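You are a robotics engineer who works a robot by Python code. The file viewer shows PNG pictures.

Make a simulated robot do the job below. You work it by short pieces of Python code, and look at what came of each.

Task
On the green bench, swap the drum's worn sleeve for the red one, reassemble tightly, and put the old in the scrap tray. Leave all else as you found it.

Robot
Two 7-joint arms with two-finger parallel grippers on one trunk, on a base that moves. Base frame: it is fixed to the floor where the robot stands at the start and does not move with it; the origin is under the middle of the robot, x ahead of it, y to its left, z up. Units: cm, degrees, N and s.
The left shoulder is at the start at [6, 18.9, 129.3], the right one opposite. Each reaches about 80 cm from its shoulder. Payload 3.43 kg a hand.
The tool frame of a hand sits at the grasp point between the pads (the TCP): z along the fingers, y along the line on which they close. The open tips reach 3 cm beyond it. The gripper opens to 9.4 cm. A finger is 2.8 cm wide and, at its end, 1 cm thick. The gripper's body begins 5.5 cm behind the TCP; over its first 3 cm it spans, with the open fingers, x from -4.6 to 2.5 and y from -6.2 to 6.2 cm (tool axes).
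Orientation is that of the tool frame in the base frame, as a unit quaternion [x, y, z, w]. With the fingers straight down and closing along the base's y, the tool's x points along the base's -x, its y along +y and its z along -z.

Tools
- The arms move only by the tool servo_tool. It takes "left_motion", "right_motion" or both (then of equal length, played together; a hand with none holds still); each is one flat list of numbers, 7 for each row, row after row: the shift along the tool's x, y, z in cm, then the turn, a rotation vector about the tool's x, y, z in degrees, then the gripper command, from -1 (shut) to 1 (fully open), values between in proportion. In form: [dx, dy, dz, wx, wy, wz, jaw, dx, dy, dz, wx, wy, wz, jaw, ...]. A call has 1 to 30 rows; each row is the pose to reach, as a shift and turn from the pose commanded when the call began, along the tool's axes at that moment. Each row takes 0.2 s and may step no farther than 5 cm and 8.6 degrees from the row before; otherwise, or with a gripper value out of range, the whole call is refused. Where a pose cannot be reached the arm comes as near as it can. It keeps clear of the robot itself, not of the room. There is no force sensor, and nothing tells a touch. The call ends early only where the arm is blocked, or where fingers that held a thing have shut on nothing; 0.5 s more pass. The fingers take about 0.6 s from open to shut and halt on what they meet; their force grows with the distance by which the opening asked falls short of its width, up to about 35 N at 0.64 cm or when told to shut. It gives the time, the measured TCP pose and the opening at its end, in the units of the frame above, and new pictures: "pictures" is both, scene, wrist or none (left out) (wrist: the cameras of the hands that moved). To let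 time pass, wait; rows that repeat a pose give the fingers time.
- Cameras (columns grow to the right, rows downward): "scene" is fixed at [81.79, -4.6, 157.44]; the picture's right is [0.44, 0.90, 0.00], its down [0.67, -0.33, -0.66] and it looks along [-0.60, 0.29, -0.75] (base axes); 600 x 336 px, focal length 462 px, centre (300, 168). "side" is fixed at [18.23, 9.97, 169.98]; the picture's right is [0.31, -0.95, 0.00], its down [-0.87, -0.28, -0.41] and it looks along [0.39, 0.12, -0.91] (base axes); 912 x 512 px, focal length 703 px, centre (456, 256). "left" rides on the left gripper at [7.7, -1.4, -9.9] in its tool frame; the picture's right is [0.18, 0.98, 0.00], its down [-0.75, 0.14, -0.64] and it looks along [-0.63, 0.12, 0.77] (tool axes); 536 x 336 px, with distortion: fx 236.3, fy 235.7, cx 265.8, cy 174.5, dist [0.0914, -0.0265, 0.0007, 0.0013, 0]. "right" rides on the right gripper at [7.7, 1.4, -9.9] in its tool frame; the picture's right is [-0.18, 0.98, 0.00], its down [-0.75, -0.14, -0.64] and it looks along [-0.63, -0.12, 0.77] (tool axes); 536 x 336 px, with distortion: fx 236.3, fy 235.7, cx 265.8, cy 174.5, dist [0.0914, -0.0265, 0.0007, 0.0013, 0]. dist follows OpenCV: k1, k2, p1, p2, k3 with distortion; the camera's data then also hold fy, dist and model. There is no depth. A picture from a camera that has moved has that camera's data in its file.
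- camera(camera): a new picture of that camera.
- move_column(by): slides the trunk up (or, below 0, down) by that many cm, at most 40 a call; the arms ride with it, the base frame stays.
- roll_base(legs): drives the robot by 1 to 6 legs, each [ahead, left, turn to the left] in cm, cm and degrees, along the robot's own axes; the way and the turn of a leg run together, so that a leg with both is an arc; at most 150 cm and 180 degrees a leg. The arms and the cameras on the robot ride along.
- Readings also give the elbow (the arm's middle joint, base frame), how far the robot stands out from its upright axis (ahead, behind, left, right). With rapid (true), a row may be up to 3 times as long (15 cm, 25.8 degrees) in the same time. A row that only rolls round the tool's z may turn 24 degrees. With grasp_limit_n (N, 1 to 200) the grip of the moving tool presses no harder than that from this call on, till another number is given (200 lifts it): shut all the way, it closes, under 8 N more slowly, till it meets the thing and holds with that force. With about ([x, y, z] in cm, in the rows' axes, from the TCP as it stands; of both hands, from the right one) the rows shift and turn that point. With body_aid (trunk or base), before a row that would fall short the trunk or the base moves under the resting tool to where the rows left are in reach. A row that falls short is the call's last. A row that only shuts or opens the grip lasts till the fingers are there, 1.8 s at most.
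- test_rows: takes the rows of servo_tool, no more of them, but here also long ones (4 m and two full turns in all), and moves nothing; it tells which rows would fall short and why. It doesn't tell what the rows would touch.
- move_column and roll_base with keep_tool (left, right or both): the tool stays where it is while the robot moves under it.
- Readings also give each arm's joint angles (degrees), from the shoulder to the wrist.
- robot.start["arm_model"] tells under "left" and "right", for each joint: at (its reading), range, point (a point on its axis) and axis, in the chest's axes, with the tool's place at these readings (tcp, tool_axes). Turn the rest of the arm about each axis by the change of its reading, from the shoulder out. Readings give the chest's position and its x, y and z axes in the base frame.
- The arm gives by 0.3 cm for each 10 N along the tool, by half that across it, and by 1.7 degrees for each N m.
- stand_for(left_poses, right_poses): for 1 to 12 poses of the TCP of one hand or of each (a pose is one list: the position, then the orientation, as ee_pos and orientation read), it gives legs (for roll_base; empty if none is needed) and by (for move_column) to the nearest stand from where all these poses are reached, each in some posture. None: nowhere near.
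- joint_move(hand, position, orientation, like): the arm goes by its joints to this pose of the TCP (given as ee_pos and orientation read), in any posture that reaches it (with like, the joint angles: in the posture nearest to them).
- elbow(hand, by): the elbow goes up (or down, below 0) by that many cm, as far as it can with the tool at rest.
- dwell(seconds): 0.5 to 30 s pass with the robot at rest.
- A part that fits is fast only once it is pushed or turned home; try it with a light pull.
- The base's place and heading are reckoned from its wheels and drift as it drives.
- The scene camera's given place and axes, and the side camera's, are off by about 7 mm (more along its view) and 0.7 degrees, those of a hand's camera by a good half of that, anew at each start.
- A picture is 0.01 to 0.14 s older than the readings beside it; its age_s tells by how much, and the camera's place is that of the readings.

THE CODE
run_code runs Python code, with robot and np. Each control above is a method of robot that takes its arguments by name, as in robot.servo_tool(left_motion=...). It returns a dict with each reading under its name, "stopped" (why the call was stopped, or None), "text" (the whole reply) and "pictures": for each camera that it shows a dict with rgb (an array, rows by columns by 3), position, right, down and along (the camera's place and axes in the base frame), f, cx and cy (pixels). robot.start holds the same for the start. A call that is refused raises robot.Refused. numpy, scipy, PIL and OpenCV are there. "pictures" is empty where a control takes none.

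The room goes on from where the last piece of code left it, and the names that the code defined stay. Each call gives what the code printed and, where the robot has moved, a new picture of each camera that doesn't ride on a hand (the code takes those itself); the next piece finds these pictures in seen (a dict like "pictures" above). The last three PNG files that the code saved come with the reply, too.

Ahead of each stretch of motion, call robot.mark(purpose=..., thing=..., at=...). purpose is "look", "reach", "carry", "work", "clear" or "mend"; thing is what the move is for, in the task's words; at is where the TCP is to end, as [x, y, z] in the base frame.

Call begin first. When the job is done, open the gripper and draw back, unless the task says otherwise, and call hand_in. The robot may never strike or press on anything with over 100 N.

Request:
begin()

```text
The code runs in /workdir/runs/start0.
time_s: 0.0
left_ee_pos: [39.35, 39.76, 113.17]
left_orientation: [0.0, 1.0, 0.001, 0.0]
left_finger_gap: 9.38
left_joint angles: [32.0, 29.4, 8.6, 105.6, 0.0, 36.4, -32.0]
left_elbow: [23.23, 29.65, 153.51]
right_ee_pos: [34.94, -2.2, 114.42]
right_orientation: [0.0, 1.0, -0.002, -0.001]
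right_finger_gap: 9.39
right_joint angles: [-30.0, 20.7, 8.4, 119.9, 0.0, 30.9, 30.0]
right_elbow: [20.15, -10.89, 156.3]
trunk travel left (down, up): [-86.5, 12.5]
robot x, y, heading: [-0.19, -0.37, 0.1]
stands out: [44.8, 23.0, 46.0, 27.7]
chest position: [0.26, 0.14, 129.29]
chest axes: [[1.0, 0.0, -0.0014], [0.0, 1.0, -0.0011], [0.0014, 0.0011, 1.0]]
at 0 s; pictures: scene, side
```

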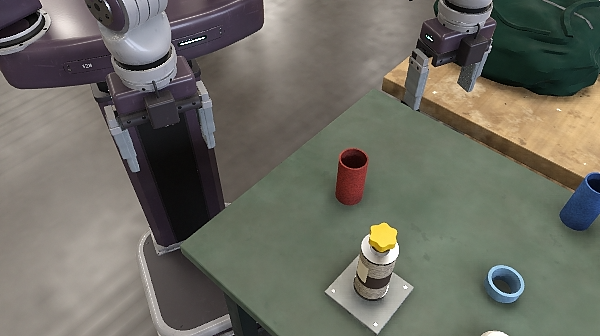

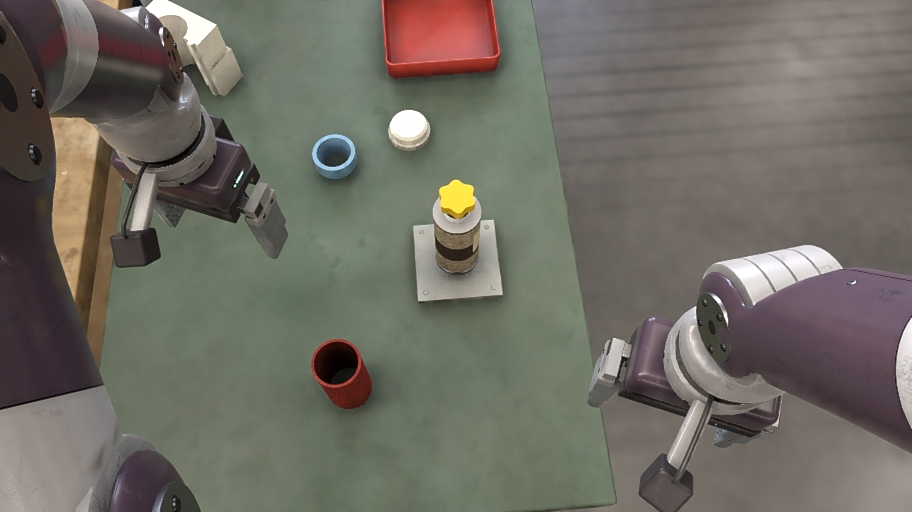

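```python
from PIL import Image
print(robot.start.keys())
print(robot.start['text'])
print(robot.start['arm_model'])
P={}
for c in ['scene','side','left','right']:
    r=robot.camera(camera=c)
    P[c]=r['pictures'][c]
    print(c,{k:v for k,v in P[c].items() if k!='rgb'})
def save(a,name,box=None,s=1):
    im=Image.fromarray(np.asarray(a).astype(np.uint8))
    if box: im=im.crop(box)
    im=im.resize((int(im.width*s),int(im.height*s)),Image.BICUBIC)
    im.save(name)
save(P['left']['rgb'],'l.png',s=2)
save(P['right']['rgb'],'r.png',s=2)
save(P['scene']['rgb'],'s.png',(300,130,460,336),s=5)
```

```text
dict_keys(['stopped', 'text', 'time_s', 'left_ee_pos', 'left_orientation', 'left_finger_gap', 'left_joint angles', 'left_elbow', 'right_ee_pos', 'right_orientation', 'right_finger_gap', 'right_joint angles', 'right_elbow', 'trunk travel left (down, up)', 'robot x, y, heading', 'stands out', 'chest position', 'chest axes', 'pictures', 'arm_model'])
time_s: 0.0
left_ee_pos: [39.35, 39.76, 113.17]
left_orientation: [0.0, 1.0, 0.001, 0.0]
left_finger_gap: 9.38
left_joint angles: [32.0, 29.4, 8.6, 105.6, 0.0, 36.4, -32.0]
left_elbow: [23.23, 29.65, 153.51]
right_ee_pos: [34.94, -2.2, 114.42]
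right_orientation: [0.0, 1.0, -0.002, -0.001]
right_finger_gap: 9.39
right_joint angles: [-30.0, 20.7, 8.4, 119.9, 0.0, 30.9, 30.0]
right_elbow: [20.15, -10.89, 156.3]
trunk travel left (down, up): [-86.5, 12.5]
robot x, y, heading: [-0.19, -0.37, 0.1]
stands out: [44.8, 23.0, 46.0, 27.7]
chest position: [0.26, 0.14, 129.29]
chest axes: [[1.0, 0.0, -0.0014], [0.0, 1.0, -0.0011], [0.0014, 0.0011, 1.0]]
{'left': {'at': [31.99, 29.42, 8.56, 105.6, -0.02, 36.35, -31.97], 'range': [[-129.0, 129.0], [-18.0, 155.0], [-26.0, 95.0], [2.0, 147.0], [-164.0, 164.0], [-115.0, 55.0], [-172.0, 172.0]], 'point': [[5.84, 18.75, -9.93], [5.82, 18.74, 0.07], [12.42, 22.86, 13.91], [23.01, 29.47, 24.31], [29.74, 33.67, 19.42], [39.02, 39.48, 4.64], [39.04, 39.49, -2.36]], 'axis': [[-0.0014, -0.0011, 1.0], [-0.5298, 0.8481, 0.0002], [-0.5298, 0.8481, 0.0002], [-0.5298, 0.8481, 0.0002], [-0.5046, -0.3154, 0.8037], [-0.5296, 0.8483, 0.0004], [-0.0022, -0.0018, 1.0]], 'slides': [False, False, False, False, False, False, False], 'tcp': [39.07, 39.51, -15.86], 'tool_axes': [[-1.0, -0.0001, -0.0022], [-0.0001, 1.0, 0.0018], [0.0022, 0.0018, -1.0]]}, 'right': {'at': [-30.02, 20.72, 8.43, 119.94, -0.01, 30.9, 30.03], 'range': [[-129.0, 129.0], [-18.0, 155.0], [-26.0, 95.0], [2.0, 147.0], [-164.0, 164.0], [-115.0, 55.0], [-172.0, 172.0]], 'point': [[5.84, -19.02, -9.97], [5.82, -19.03, 0.03], [10.67, -16.23, 14.89], [19.97, -10.86, 27.08], [26.4, -7.14, 21.45], [34.6, -2.4, 5.69], [34.62, -2.39, -1.31]], 'axis': [[0.0014, 0.0011, -1.0], [-0.5003, 0.8658, 0.0003], [-0.5003, 0.8658, 0.0003], [-0.5003, 0.8658, 0.0003], [0.446, 0.258, -0.857], [-0.5005, 0.8657, 0.0002], [0.0017, 0.0012, -1.0]], 'slides': [False, False, False, False, False, False, False], 'tcp': [34.64, -2.37, -14.81], 'tool_axes': [[-1.0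, -0.0001, -0.0017], [-0.0001, 1.0, 0.0012], [0.0017, 0.0012, -1.0]]}}
scene {'position': array([ 81.79,  -4.6 , 157.44]), 'right': array([0.4372, 0.8994, 0.    ]), 'down': array([ 0.6723, -0.3268, -0.6642]), 'along': array([-0.5974,  0.2904, -0.7475]), 'f': 461.6, 'cx': 300.0, 'cy': 168.0, 'age_s': 0.079}
side {'position': array([ 18.23,   9.97, 169.98]), 'right': array([ 0.3068, -0.9518,  0.    ]), 'down': array([-0.8693, -0.2802, -0.4072]), 'along': array([ 0.3876,  0.1249, -0.9133]), 'f': 703.4, 'cx': 456.0, 'cy': 256.0, 'age_s': 0.079}
left {'position': array([ 31.69,  38.36, 123.11]), 'right': array([-1.864e-01,  9.825e-01, -2.000e-04]), 'down': array([0.7541, 0.1431, 0.641 ]), 'along': array([ 0.6297,  0.1193, -0.7676]), 'f': 236.3, 'cx': 265.8, 'cy': 174.5, 'fy': 235.7, 'dist': array([ 0.0914, -0.0265,  0.0007,  0.0013,  0.    ]), 'model': 'radial', 'age_s': 0.108}
right {'position': array([ 27.23,  -0.69, 124.33]), 'right': array([ 0.1835,  0.983 , -0.0013]), 'down': array([ 0.7544, -0.1399,  0.6414]), 'along': array([ 0.6303, -0.1187, -0.7672]), 'f': 236.3, 'cx': 265.8, 'cy': 174.5, 'fy': 235.7, 'dist': array([ 0.0914, -0.0265,  0.0007,  0.0013,  0.    ]), 'model': 'radial', 'age_s': 0.086}
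at 0 s; pictures: l.png, r.png, s.png
```

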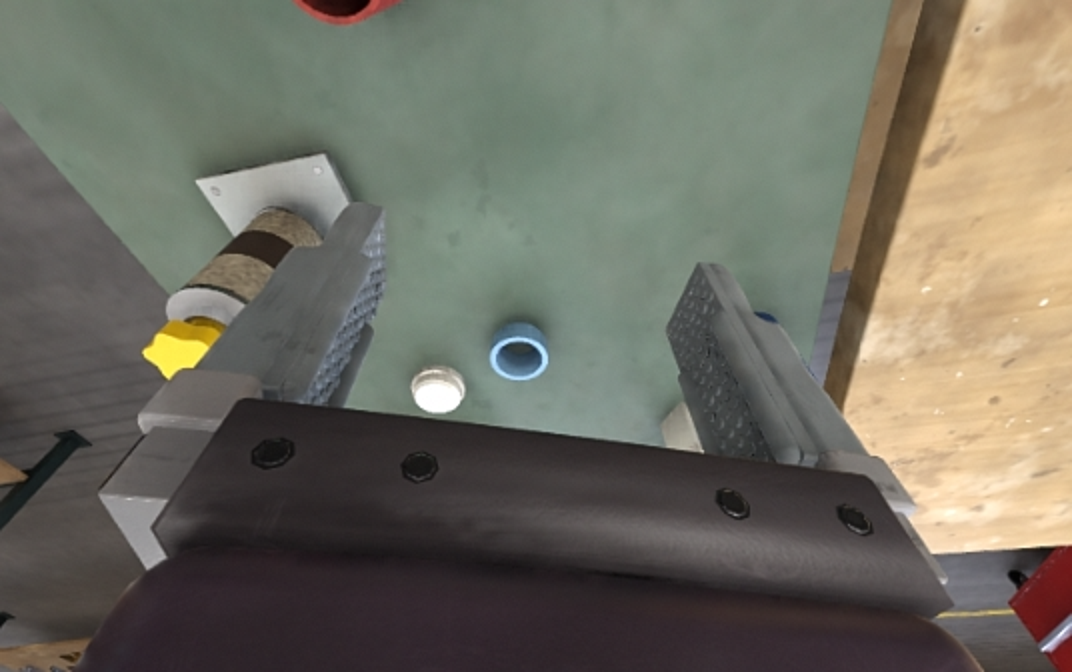

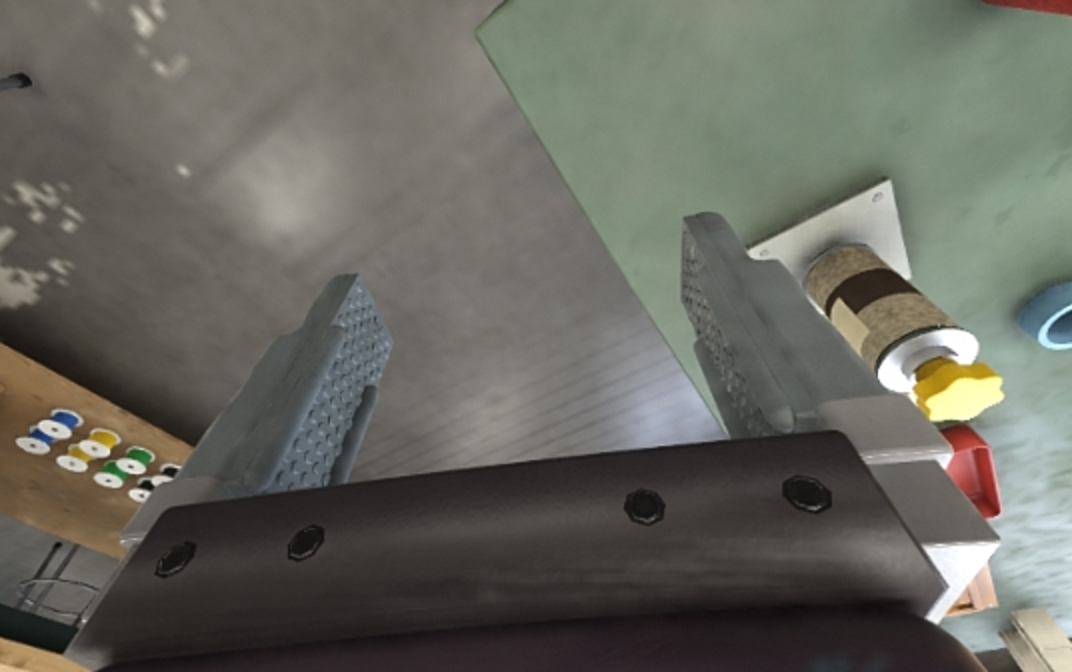

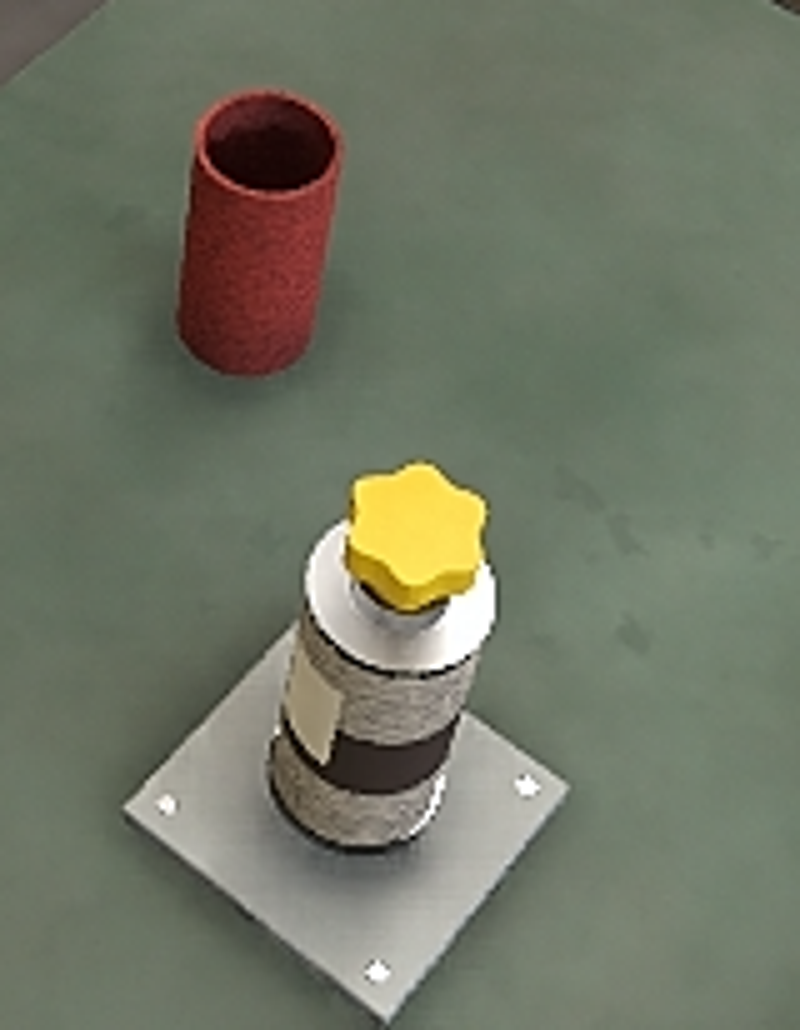

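```python
def avg(c,n=8):
    fr=[robot.camera(camera=c)['pictures'][c] for _ in range(n)]
    p=dict(fr[-1]); p['rgb']=np.mean([f['rgb'].astype(float) for f in fr],0)
    return p
for c in P: P[c]=avg(c,8)
save(P['side']['rgb'],'a.png',(400,165,520,315),s=8)
save(P['right']['rgb'],'b.png',(370,80,520,230),s=7)
save(P['left']['rgb'],'c.png',(55,65,205,215),s=7)
```

```text
at 0 s; pictures: a.png, b.png, c.png
```

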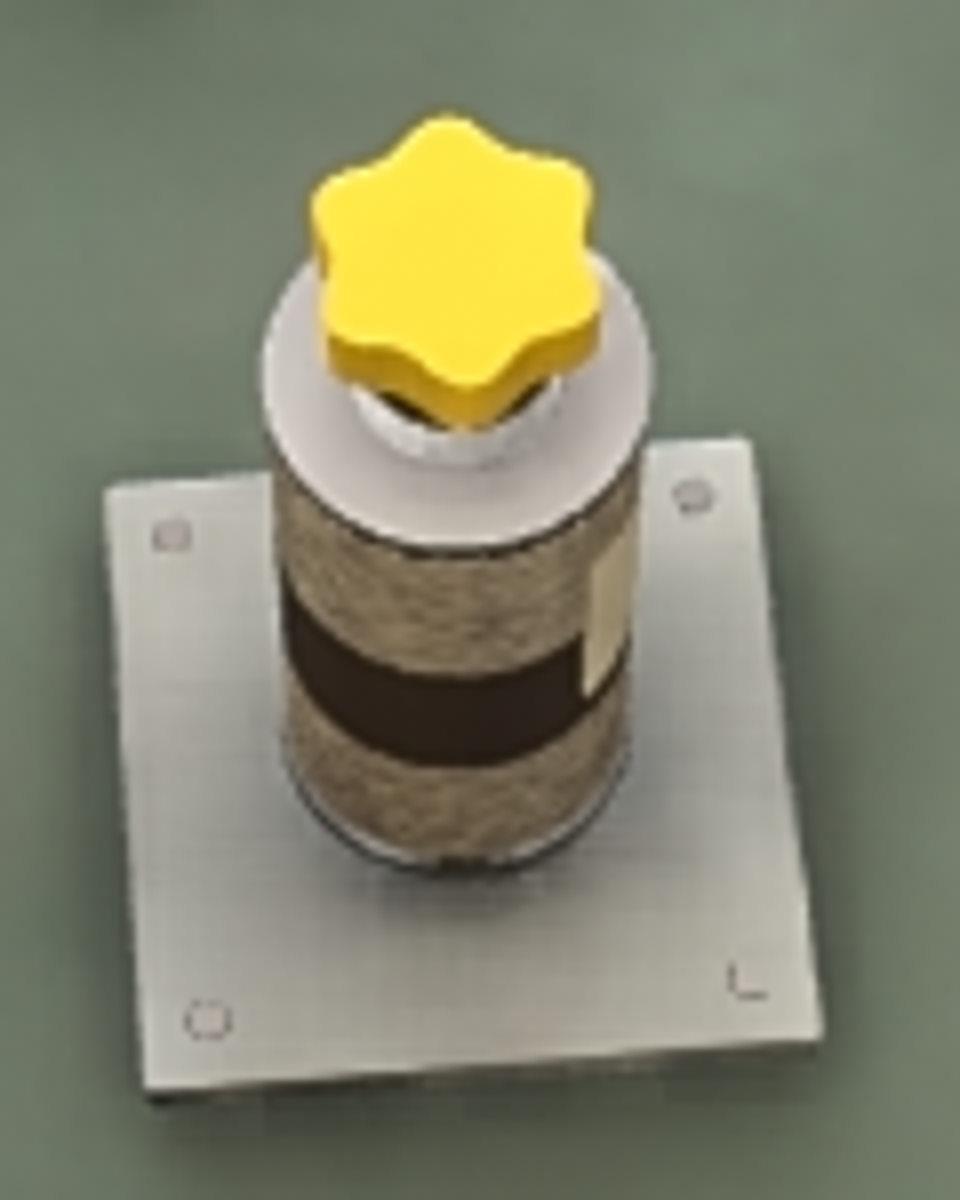

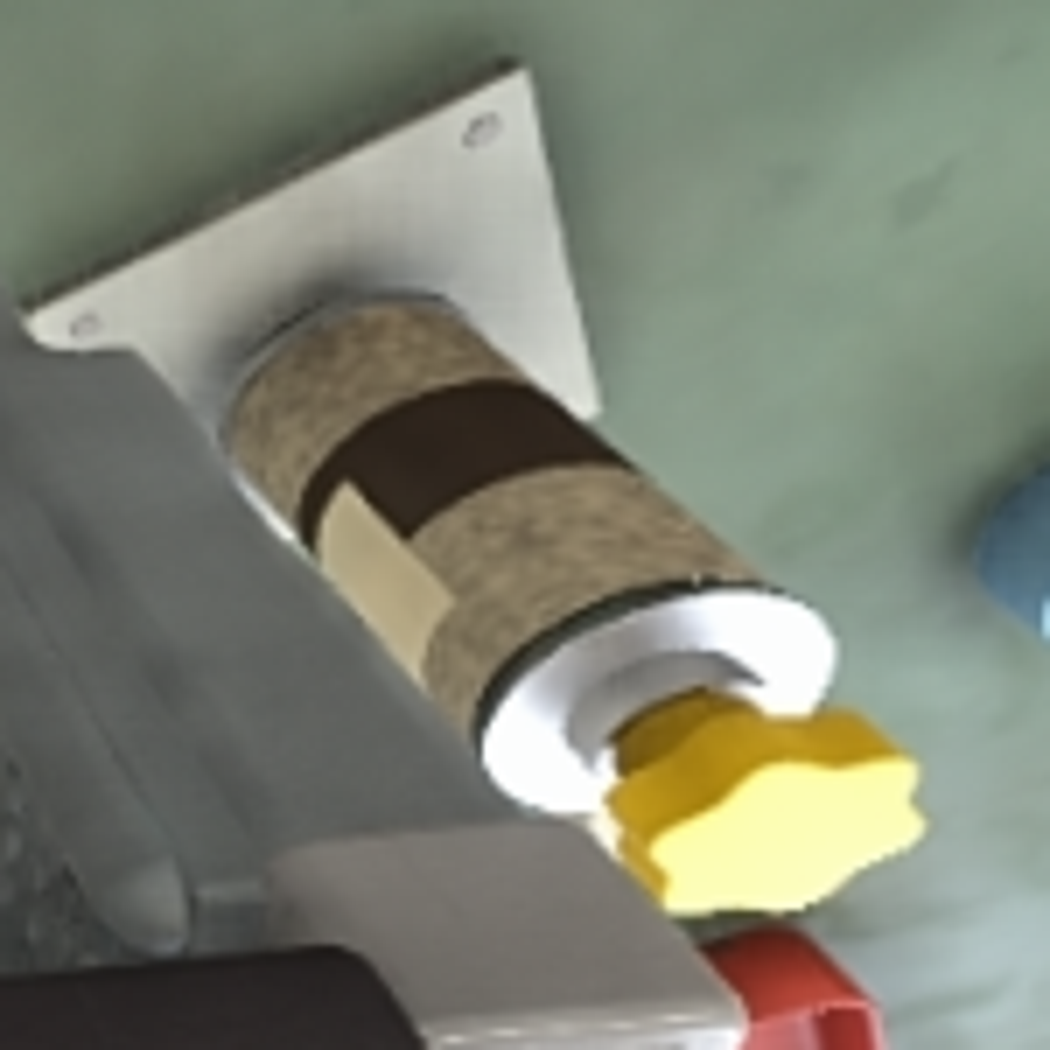

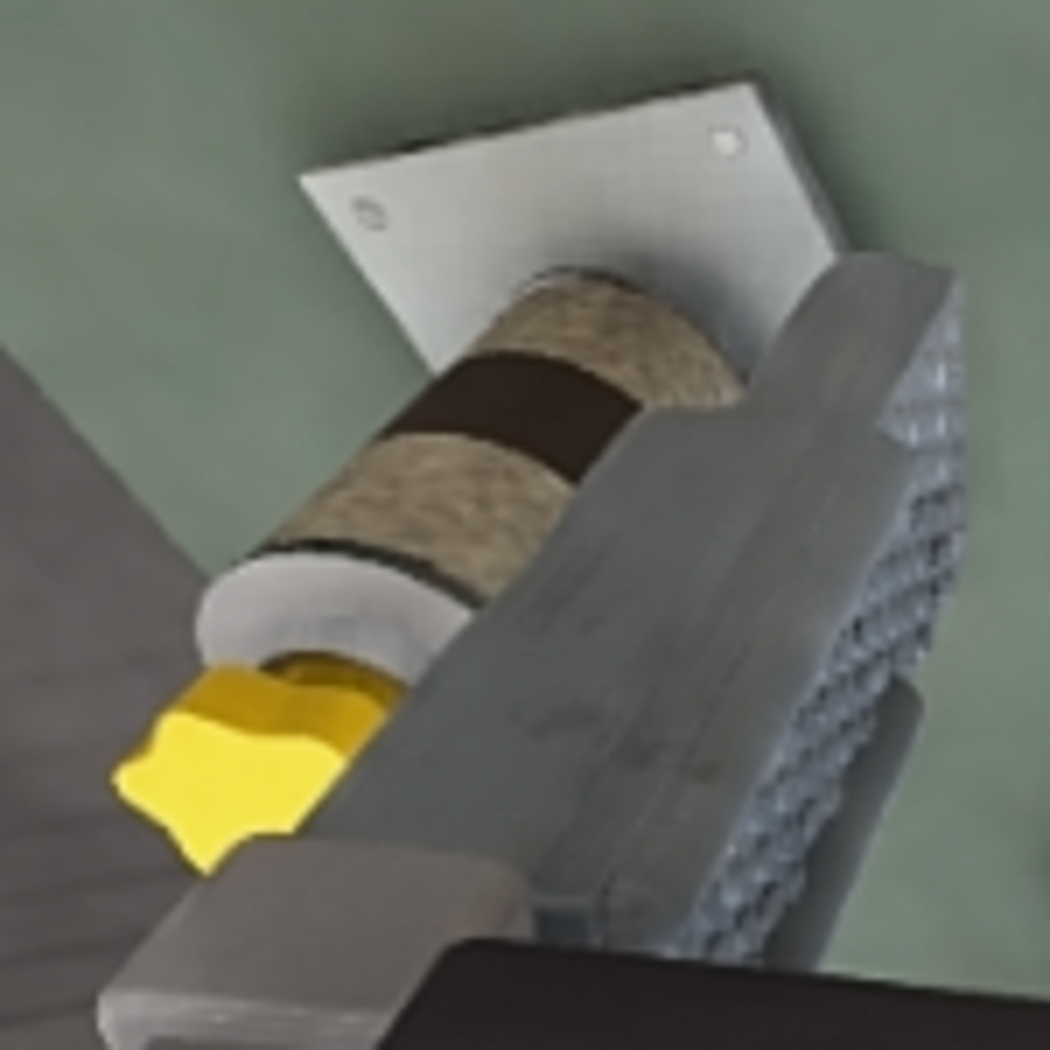

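```python
import cv2
from scipy.spatial.transform import Rotation as Rot
from scipy.optimize import least_squares
def camR(p):
    M=np.stack([p['right'],p['down'],p['along']],1)
    u,s,vt=np.linalg.svd(M); return u@vt
def Kd(p):
    K=np.array([[p['f'],0,p['cx']],[0,p.get('fy',p['f']),p['cy']],[0,0,1.]])
    return K,np.array(p.get('dist',np.zeros(5)),float)
def proj(p,X):
    X=np.atleast_2d(X).astype(float); K,d=Kd(p)
    c=(X-p['position'])@camR(p)
    x=c[:,0]/c[:,2]; y=c[:,1]/c[:,2]; r2=x*x+y*y
    k=1+d[0]*r2+d[1]*r2**2+d[4]*r2**3
    xd=x*k+2*d[2]*x*y+d[3]*(r2+2*x*x); yd=y*k+d[2]*(r2+2*y*y)+2*d[3]*x*y
    return np.stack([K[0,0]*xd+K[0,2],K[1,1]*yd+K[1,2]],1)
def ray(p,uv):
    K,d=Kd(p)
    n=cv2.undistortPointsIter(np.array(uv,float).reshape(1,1,2),K,d,None,None,(cv2.TERM_CRITERIA_COUNT,50,0)).ravel() if hasattr(cv2,'undistortPointsIter') else cv2.undistortPoints(np.array(uv,float).reshape(1,1,2),K,d).ravel()
    v=camR(p)@np.array([n[0],n[1],1]); return v/np.linalg.norm(v)
def tri(obs):
    A=np.zeros((3,3));b=np.zeros(3)
    for p,uv in obs:
        v=ray(p,uv);M=np.eye(3)-np.outer(v,v);A+=M;b+=M@p['position']
    X=np.linalg.solve(A,b)
    return X,[np.round(proj(p,X)[0]-uv,1) for p,uv in obs]
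def onz(p,uv,z):
    v=ray(p,uv); return p['position']+v*(z-p['position'][2])/v[2]
Z=lambda o,s:(lambda x,y:np.array([o[0]+x/s,o[1]+y/s]))
si=Z((400,165),8);sc=Z((300,130),5);ri=Z((370,80),7);le=Z((55,65),7)
O={'A':{'side':si(147,1090),'right':ri(527,70),'left':le(752,84)},
'B':{'side':si(822,1037),'scene':sc(124,808),'right':ri(25,320),'left':le(300,181)},
'C':{'side':si(748,438),'scene':sc(388,1022)},
'D':{'side':si(106,490),'scene':sc(569,789),'right':ri(600,412)},
'a':{'side':si(208,1019),'right':ri(481,130),'left':le(727,141)},
'b':{'side':si(747,978),'scene':sc(167,804),'right':ri(85,326),'left':le(369,213)},
'c':{'side':si(692,495),'scene':sc(377,971)},
'd':{'side':si(171,535),'scene':sc(527,786)},
'K':{'side':si(456,251),'scene':sc(416,524),'right':ri(787,838)}}
for k,o in O.items():
    X,e=tri([(P[c],uv) for c,uv in o.items()]); print(k,X.round(2),e)
save(P['side']['rgb'],'a.png',(295,325,395,425),s=8)
save(P['scene']['rgb'],'b.png',(170,70,600,336),s=3)
save(P['side']['rgb'],'c.png',(290,0,560,200),s=4)
```

```text
A [47.06 24.69 84.68] [array([-2.4, -2.3]), array([-1.4, -2.3]), array([-1.8,  0.9])]
B [51.18 14.68 85.02] [array([-3.2, -2.8]), array([-1.4,  2. ]), array([ 1. , -2.7]), array([-3.2,  0.5])]
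C [61.07 18.76 85.08] [array([-2.2, -1.6]), array([-2.3,  0.6])]
D [56.92 28.69 85.37] [array([-1.5, -3.1]), array([-1.5, -0.4]), array([-1.2, -0.9])]
a [48.42 24.09 84.76] [array([-2.2, -1.7]), array([-1.3, -1.7]), array([-1.5,  0.9])]
b [51.67 16.08 85.1 ] [array([-3.1, -2.1]), array([-1.3,  1.6]), array([ 0.7, -2.4]), array([-2.5,  1. ])]
c [59.6  19.28 85.36] [array([-2. , -1.5]), array([-2. ,  0.5])]
d [56.28 27.38 85.22] [array([-1.9, -1.5]), array([-1.9,  0.5])]
K [ 54.1   21.64 102.29] [array([-1.9, -3.2]), array([-2.1, -0.1]), array([-1.1, -1.1])]
at 0 s; pictures: a.png, b.png, c.png
```

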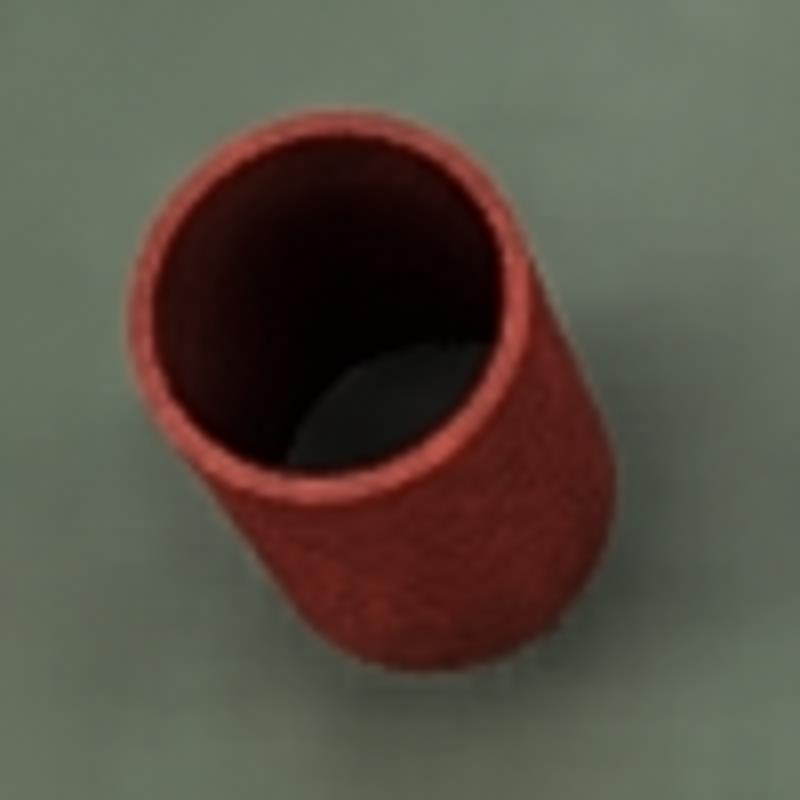

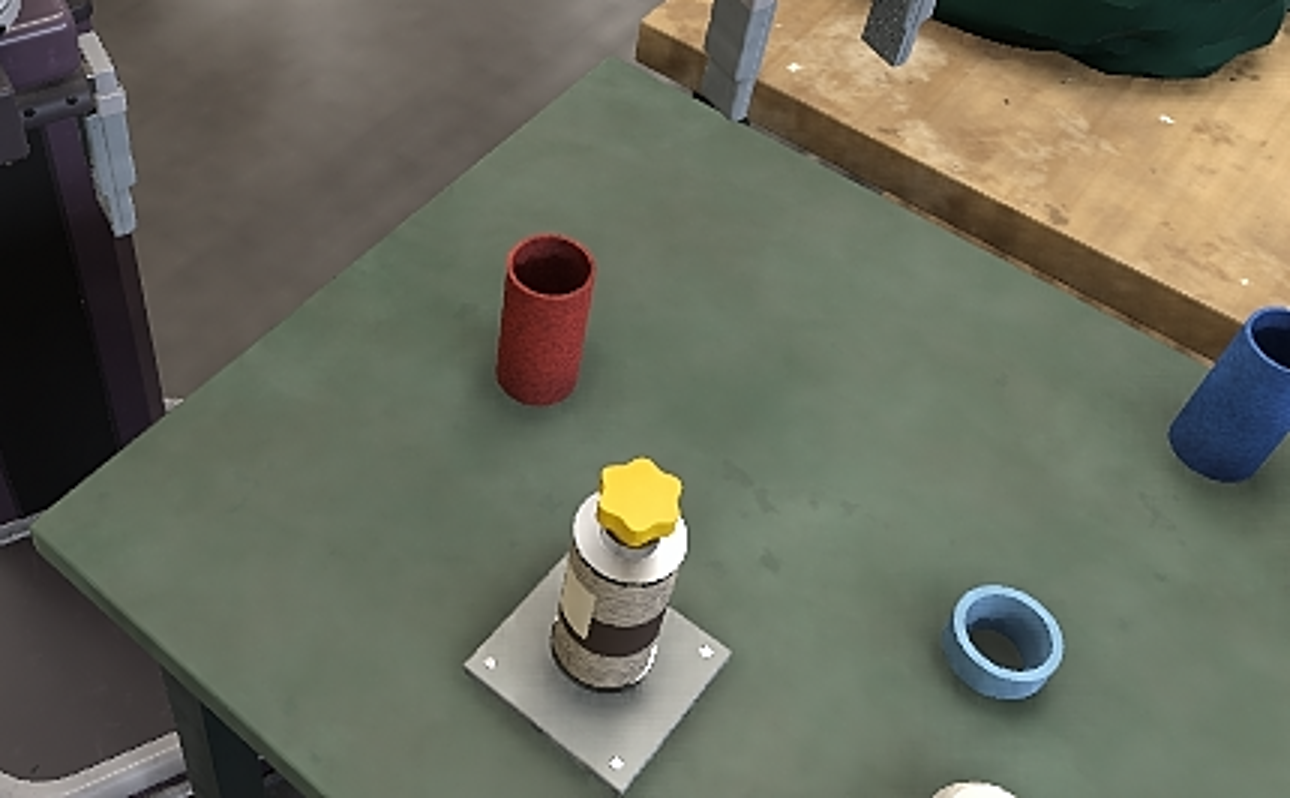

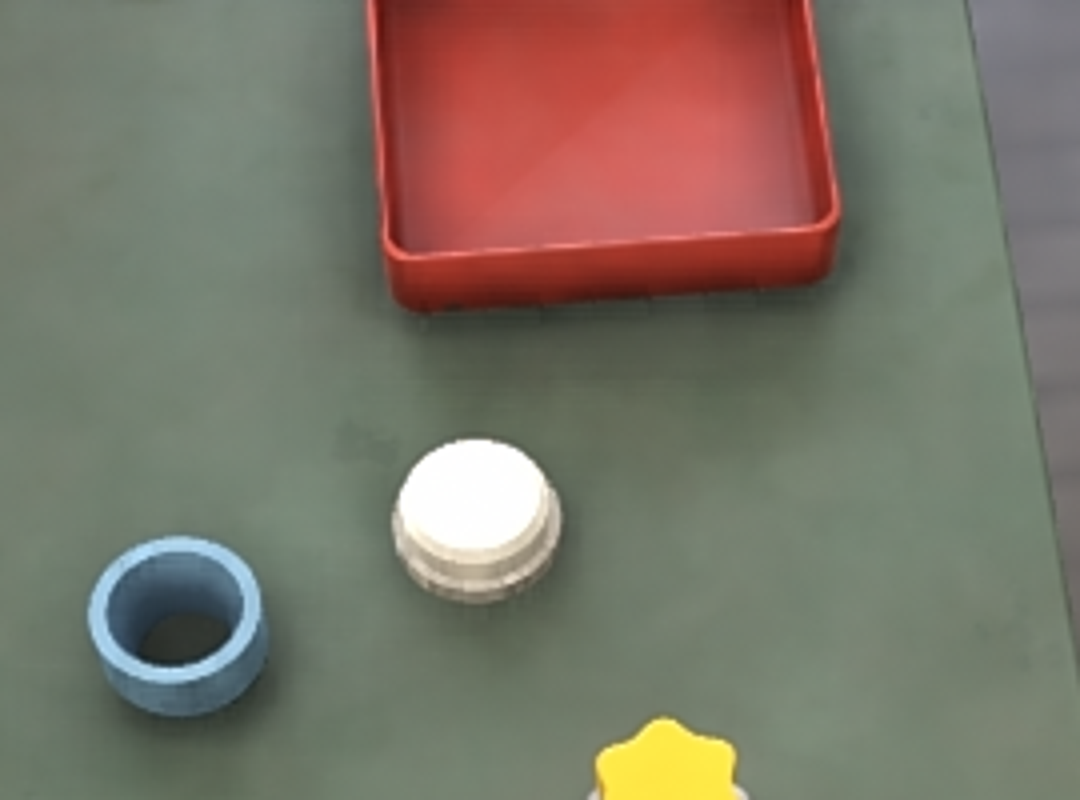

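```python
save(P['right']['rgb'],'a.png',(446,130,536,336),s=6)
save(P['left']['rgb'],'b.png',(190,145,290,220),s=10)
im=Image.new('RGB',(1200,800))
for i,(c,b) in enumerate([('side',(596,472,636,512)),('scene',(165,228,205,268)),('right',(222,0,262,40)),('scene',(355,72,395,112)),('scene',(333,139,373,179)),('scene',(486,260,526,300))]):
    im.paste(Image.fromarray(P[c]['rgb'].astype(np.uint8)).crop(b).resize((400,400),Image.BICUBIC),((i%3)*400,(i//3)*400))
im.save('c.png')
```

```text
at 0 s; pictures: a.png, b.png, c.png
```

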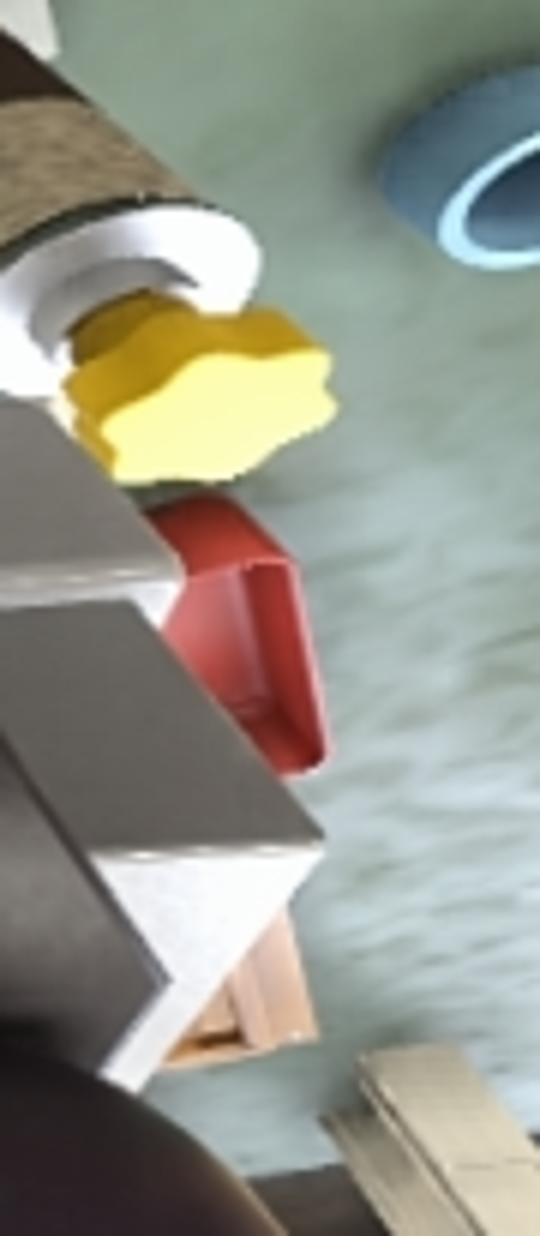

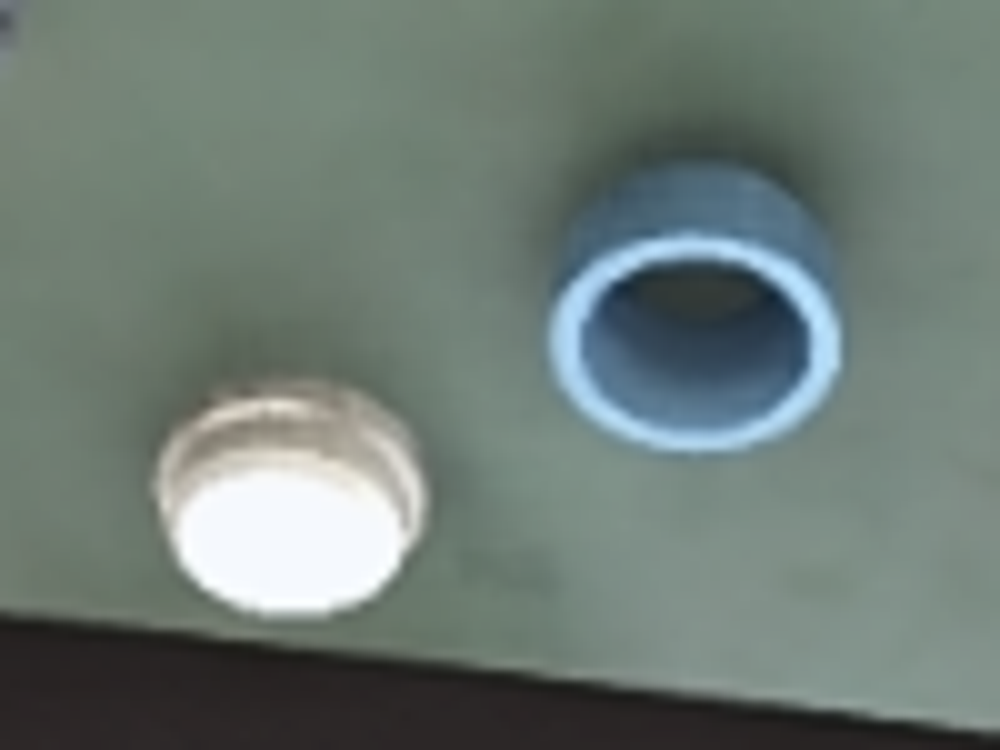

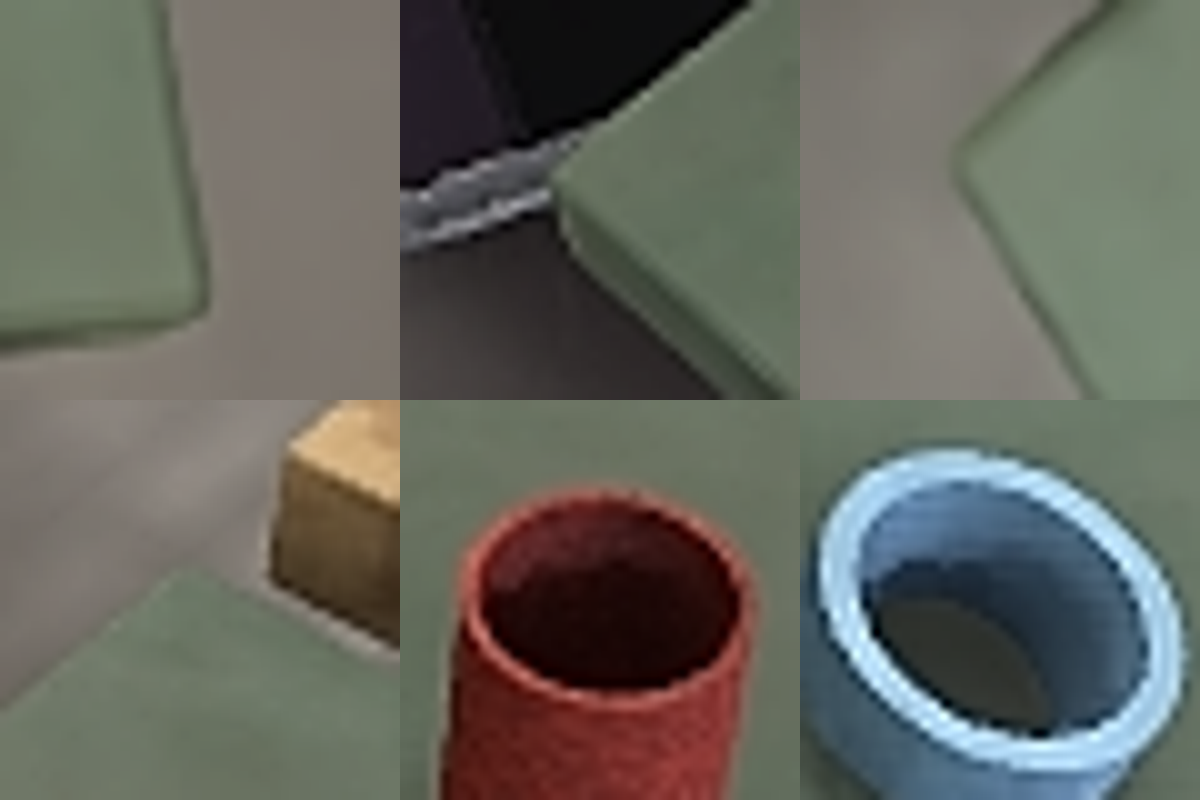

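```python
O['T']={'side':np.array([596+20.5,472+31.2]),'scene':np.array([165+15.6,228+18.7]),'right':np.array([222+15.6,16.4])}
O['R']={'side':np.array([295+328/8,325+305/8]),'scene':np.array([333+20.9,139+20.0])}
O['U']={'side':np.array([290+176/4,609/4]),'scene':np.array([486+20.2,260+21.0]),'left':np.array([190+69.5,145+34.3])}
O['W']={'side':np.array([290+474/4,494/4]),'left':np.array([190+28.9,145+54.2])}
def corr(p,d):
    q=dict(p);R=camR(p);R2=R@Rot.from_rotvec(np.radians(d[3:])).as_matrix()
    q['position']=p['position']+R@d[:3];q['right'],q['down'],q['along']=R2.T
    return q
cams=['scene','side','left','right']
sig={'scene':[.4,.4,.7,.45,.45,.45],'side':[.4,.4,.7,.45,.45,.45],'left':[.25,.25,.35,.25,.25,.25],'right':[.25,.25,.35,.25,.25,.25]}
def pts(g):
    cx,cy,zp,yaw,h,hb,zb,zk=g[:8]
    D={}
    for k,(sx,sy) in zip('ABCD',[(-1,1),(-1,-1),(1,-1),(1,1)]):
        v=Rot.from_euler('z',yaw,degrees=True).apply([sx,sy,0])
        D[k]=np.array([cx,cy,zp])+h*v; D[k.lower()]=np.array([cx,cy,zp+zb])+hb*v
    D['K']=np.array([cx,cy,zk])
    for i,k in enumerate('TRUW'): D[k]=g[8+3*i:11+3*i]
    return D
g0=[54,21.7,85,22,5.4,4.3,.1,102.3]
for k in 'TRUW': g0+=list(tri([(P[c],uv) for c,uv in O[k].items()])[0])
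def res(x):
    C={c:corr(P[c],x[6*i:6*i+6]) for i,c in enumerate(cams)}
    D=pts(x[24:]);r=[]
    for k,o in O.items():
        for c,uv in o.items(): r+=list((proj(C[c],D[k])[0]-uv)/(0.7 if k=='T' else 0.3))
    for i,c in enumerate(cams): r+=list(x[6*i:6*i+6]/sig[c])
    return np.array(r)
s=least_squares(res,np.r_[np.zeros(24),g0]);print(s.cost,np.abs(s.fun).max())
CC={c:s.x[6*i:6*i+6] for i,c in enumerate(cams)}
sd=np.sqrt(np.diag(np.linalg.inv(s.jac.T@s.jac)))
np.set_printoptions(precision=2,suppress=True,linewidth=150)
print(CC);print(s.x[24:]);print(sd[24:])
G=s.x[24:].copy()
Q={c:corr(P[c],CC[c]) for c in cams}
def circ(c,r,n=90):
    t=np.linspace(0,2*np.pi,n);return np.array(c)+r*np.stack([np.cos(t),np.sin(t),0*t],1)
def overlay(p,curves,box,s,name=None):
    im=Image.fromarray(p['rgb'].astype(np.uint8)).crop(box);im=np.array(im.resize((int(im.width*s),int(im.height*s)),Image.BICUBIC))
    cols=[(255,0,255),(0,255,255),(0,255,0),(255,0,0),(0,0,255),(255,128,0)]
    for i,cv in enumerate(curves):
        for u in (proj(p,cv)-box[:2])*s: cv2.circle(im,(int(u[0]),int(u[1])),1,cols[i%6],-1)
    if name: Image.fromarray(im).save(name)
    return im
cx,cy=G[:2];Rr=G[11:14];zt=G[10]
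cur=[circ([cx,cy,G[7]],2.05),circ([cx,cy,G[7]-4.2],2.8),circ([cx,cy,G[2]+1.5],2.8),circ(Rr,2.7),circ([Rr[0],Rr[1],zt],2.7),circ(Rr,2.4)]
overlay(Q['side'],cur,(300,165,520,425),5,'a.png');overlay(Q['scene'],cur,(300,130,460,336),6,'b.png');_=overlay(Q['right'],cur,(370,80,520,230),7,'c.png')
```

```text
27.207189528612645 1.9704657973663113
{'scene': array([-0.03, -0.04, -0.87, -0.25, -0.38, -0.71]), 'side': array([-0.02,  0.21, -0.02,  0.33, -0.19, -0.35]), 'left': array([-0.15,  0.17, -0.29, -0.16, -0.1 ,  0.03]), 'right': array([ 0.18, -0.24,  0.33,  0.34, -0.17,  0.13])}
[ 54.18  21.77  84.82  23.15   5.47   4.41   0.11 101.87  31.09  -5.39  83.35  33.99  29.11  94.66  63.43  42.81  86.87  71.83  34.89  85.89]
[0.24 0.18 0.39 0.17 0.04 0.03 0.04 0.29 0.21 0.24 0.46 0.2  0.2  0.36 0.3  0.26 0.4  0.38 0.24 0.46]
at 0 s; pictures: a.png, b.png, c.png
```

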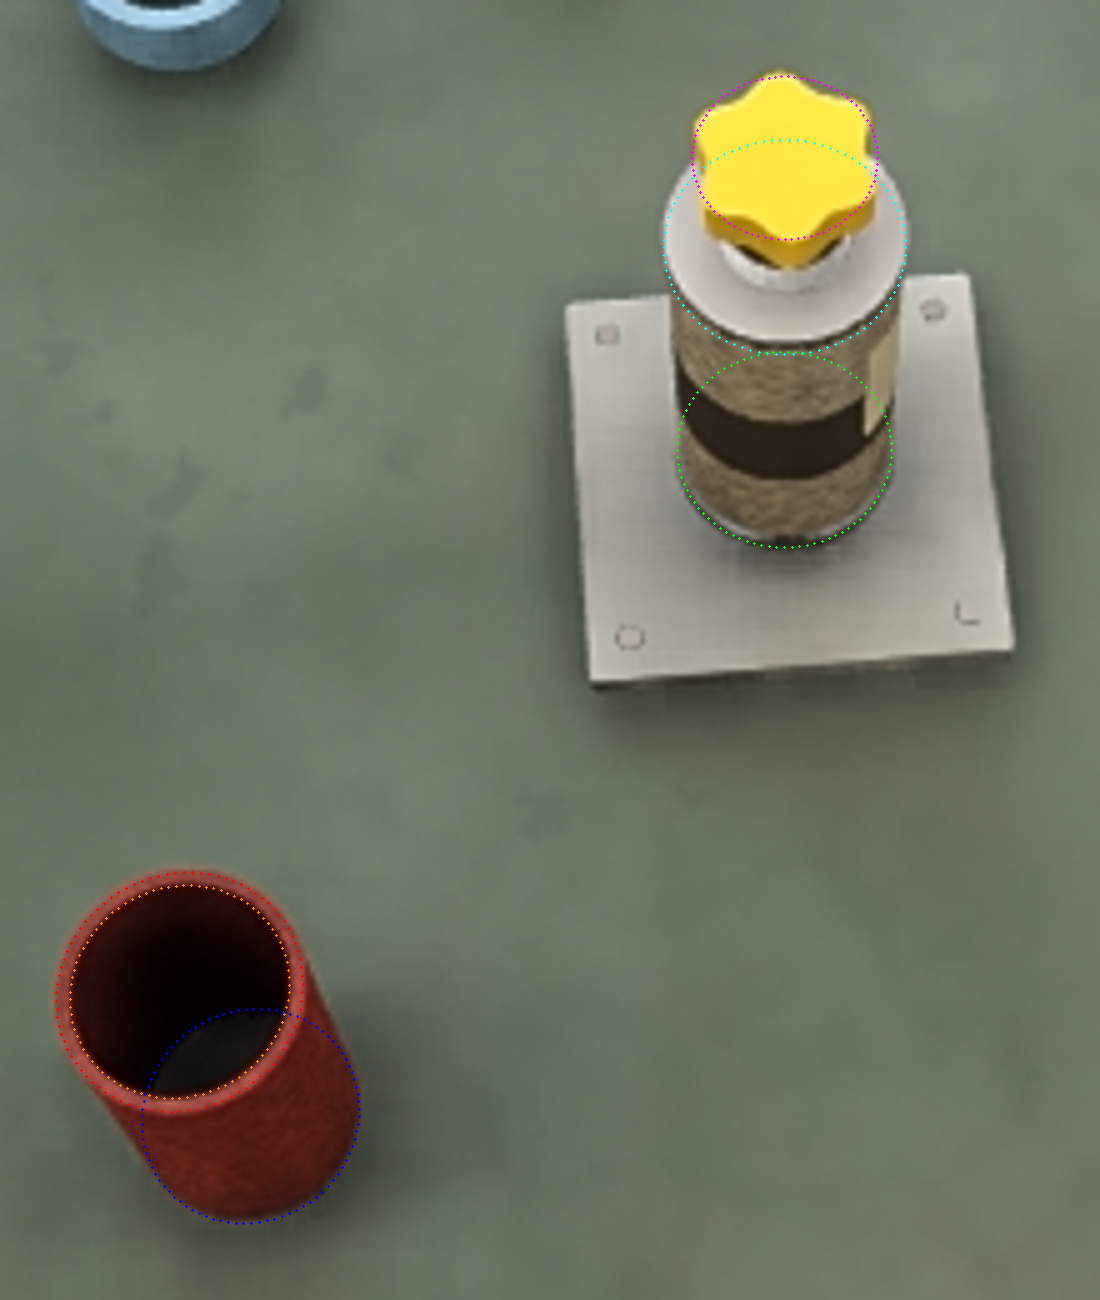

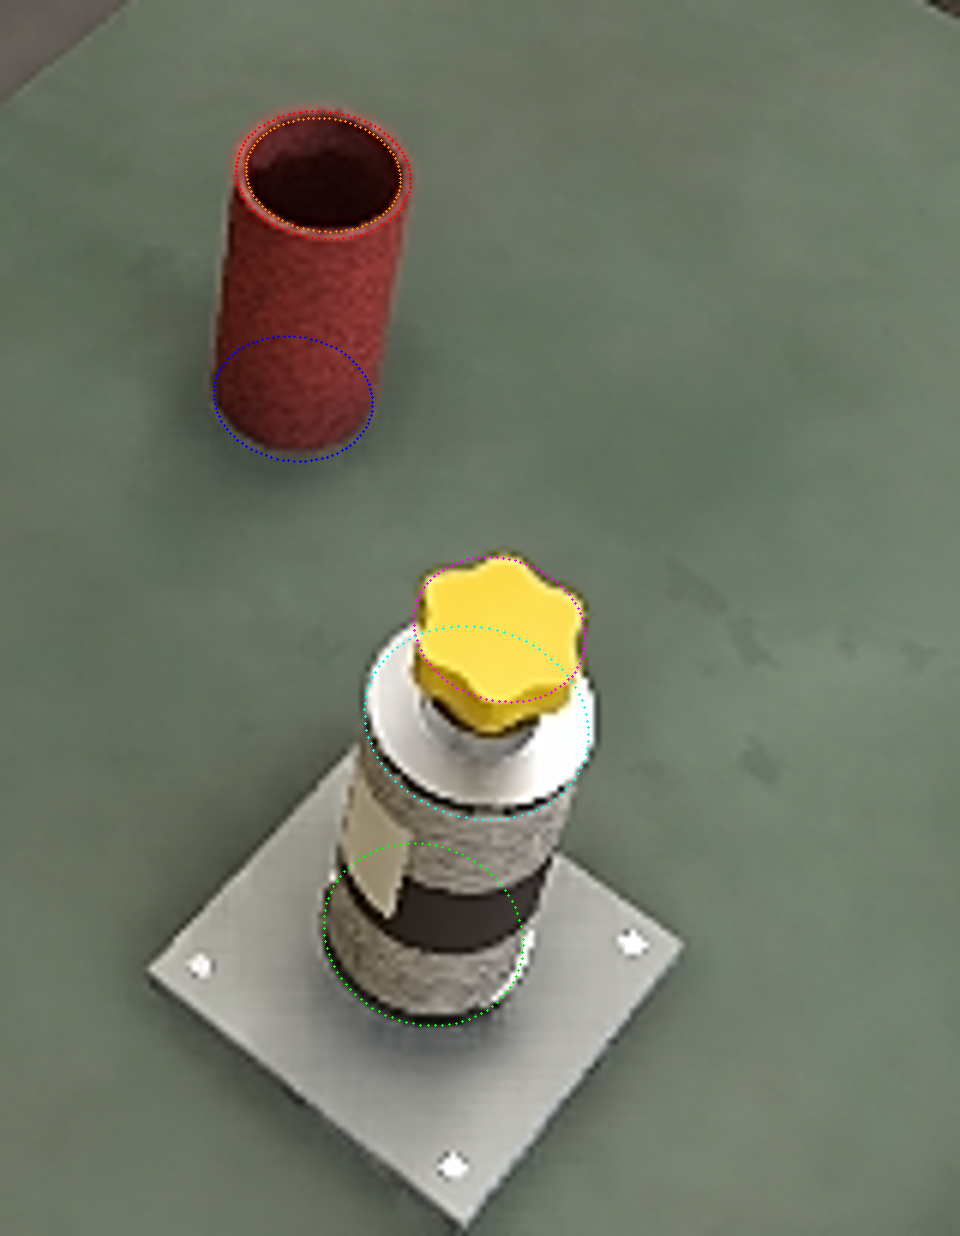

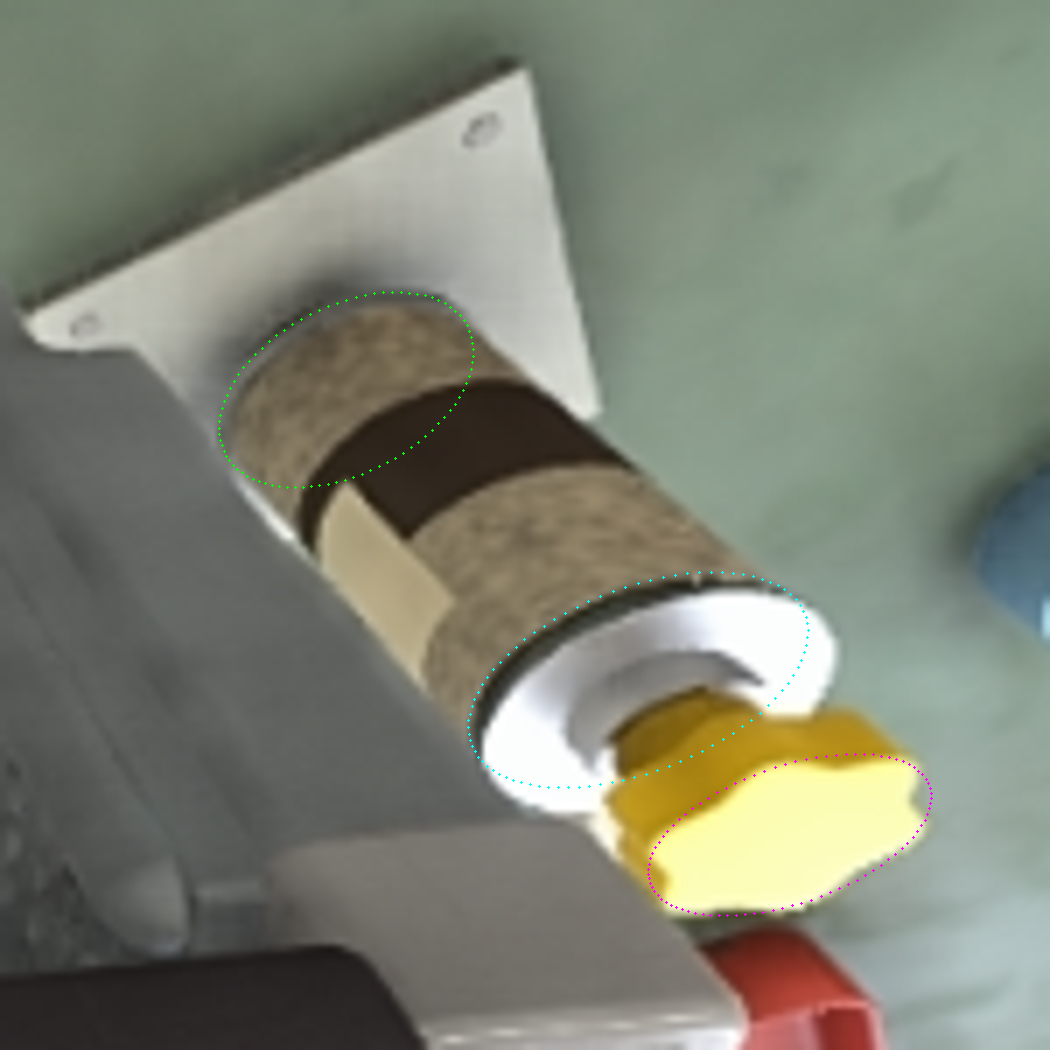

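```python
zt=83.9
t4=Z((290,0),4);r6=Z((446,130),6)
print('tray rim near-left',tri([(Q['side'],t4(390,255)),(Q['right'],r6(295,562))]))
for uv in [(400,308),(830,278)]: print('tray foot',onz(Q['side'],t4(*uv),zt))
for uv in [(388,257),(838,224),(372,0),(808,0)]: print('tray rim',onz(Q['side'],t4(*uv),87.4))
print('far-left',onz(Q['right'],r6(328,765),87.4),'wood',onz(Q['right'],r6(318,1038),85))
for uv in [(141,240),(160,334),(175,336),(230,322)]: print('base',[onz(Q['scene'],uv,z) for z in (20,30)])
print('col',[onz(Q['scene'],(160,250),z) for z in (20,30)])
print('corner',onz(Q['scene'],(373,89),zt),'blue sleeve',onz(Q['scene'],(575,218),zt))
Rdown=Rot.from_quat([0,1,0,0])
def ori(yaw,pitch=0): return Rot.from_euler('z',yaw,degrees=True)*Rot.from_euler('y',-pitch,degrees=True)*Rdown
print(ori(0,30).apply([0,0,1]))
for pit in (0,30,45,60):
    print(pit,robot.stand_for(left_poses=[[88,35,96]+list(ori(15,pit).as_quat()),[54.2,21.8,115]+list(ori(0).as_quat()),[34,29,94]+list(ori(0).as_quat())])['text'])
save(P['scene']['rgb']**0.7*255**0.3,'a.png',(60,60,330,336),s=4)
```

```text
tray rim near-left (array([79.17, 40.61, 88.29]), [array([ 0.1, -0.1]), array([ 0.1, -0.1])])
tray foot [80.19 41.02 83.9 ]
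tray foot [86.65 25.95 83.9 ]
tray rim [79.7  40.99 87.4 ]
tray rim [86.34 25.74 87.4 ]
tray rim [91.13 45.94 87.4 ]
tray rim [96.39 29.98 87.4 ]
far-left [95.31 47.88 87.4 ] wood [129.65  60.97  85.  ]
base [array([-20.76, -17.53,  20.  ]), array([-13.3 , -16.62,  30.  ])]
base [array([ 15.04, -19.62,  20.  ]), array([ 19.9 , -18.55,  30.  ])]
base [array([ 17.56, -15.68,  20.  ]), array([ 22.24, -14.89,  30.  ])]
base [array([20.46,  0.8 , 20.  ]), array([24.93,  0.39, 30.  ])]
col [array([-13.95, -12.49,  20.  ]), array([ -6.98, -11.94,  30.  ])]
corner [ 6.93 51.1  83.9 ] blue sleeve [57.8  66.42 83.9 ]
[ 0.5   0.   -0.87]
0 legs: [[60.0, -22.5, 0.0], [0.0, 0.0, 15.0]]
by: 0.0
30 legs: [[52.5, -22.5, 0.0], [0.0, 0.0, 15.0]]
by: 0.0
45 legs: [[45.0, -22.5, 0.0], [0.0, 0.0, 15.0]]
by: 0.0
60 legs: [[45.0, -22.5, 0.0], [0.0, 0.0, 15.0]]
by: 0.0
at 0 s; pictures: scene, side, a.png
```

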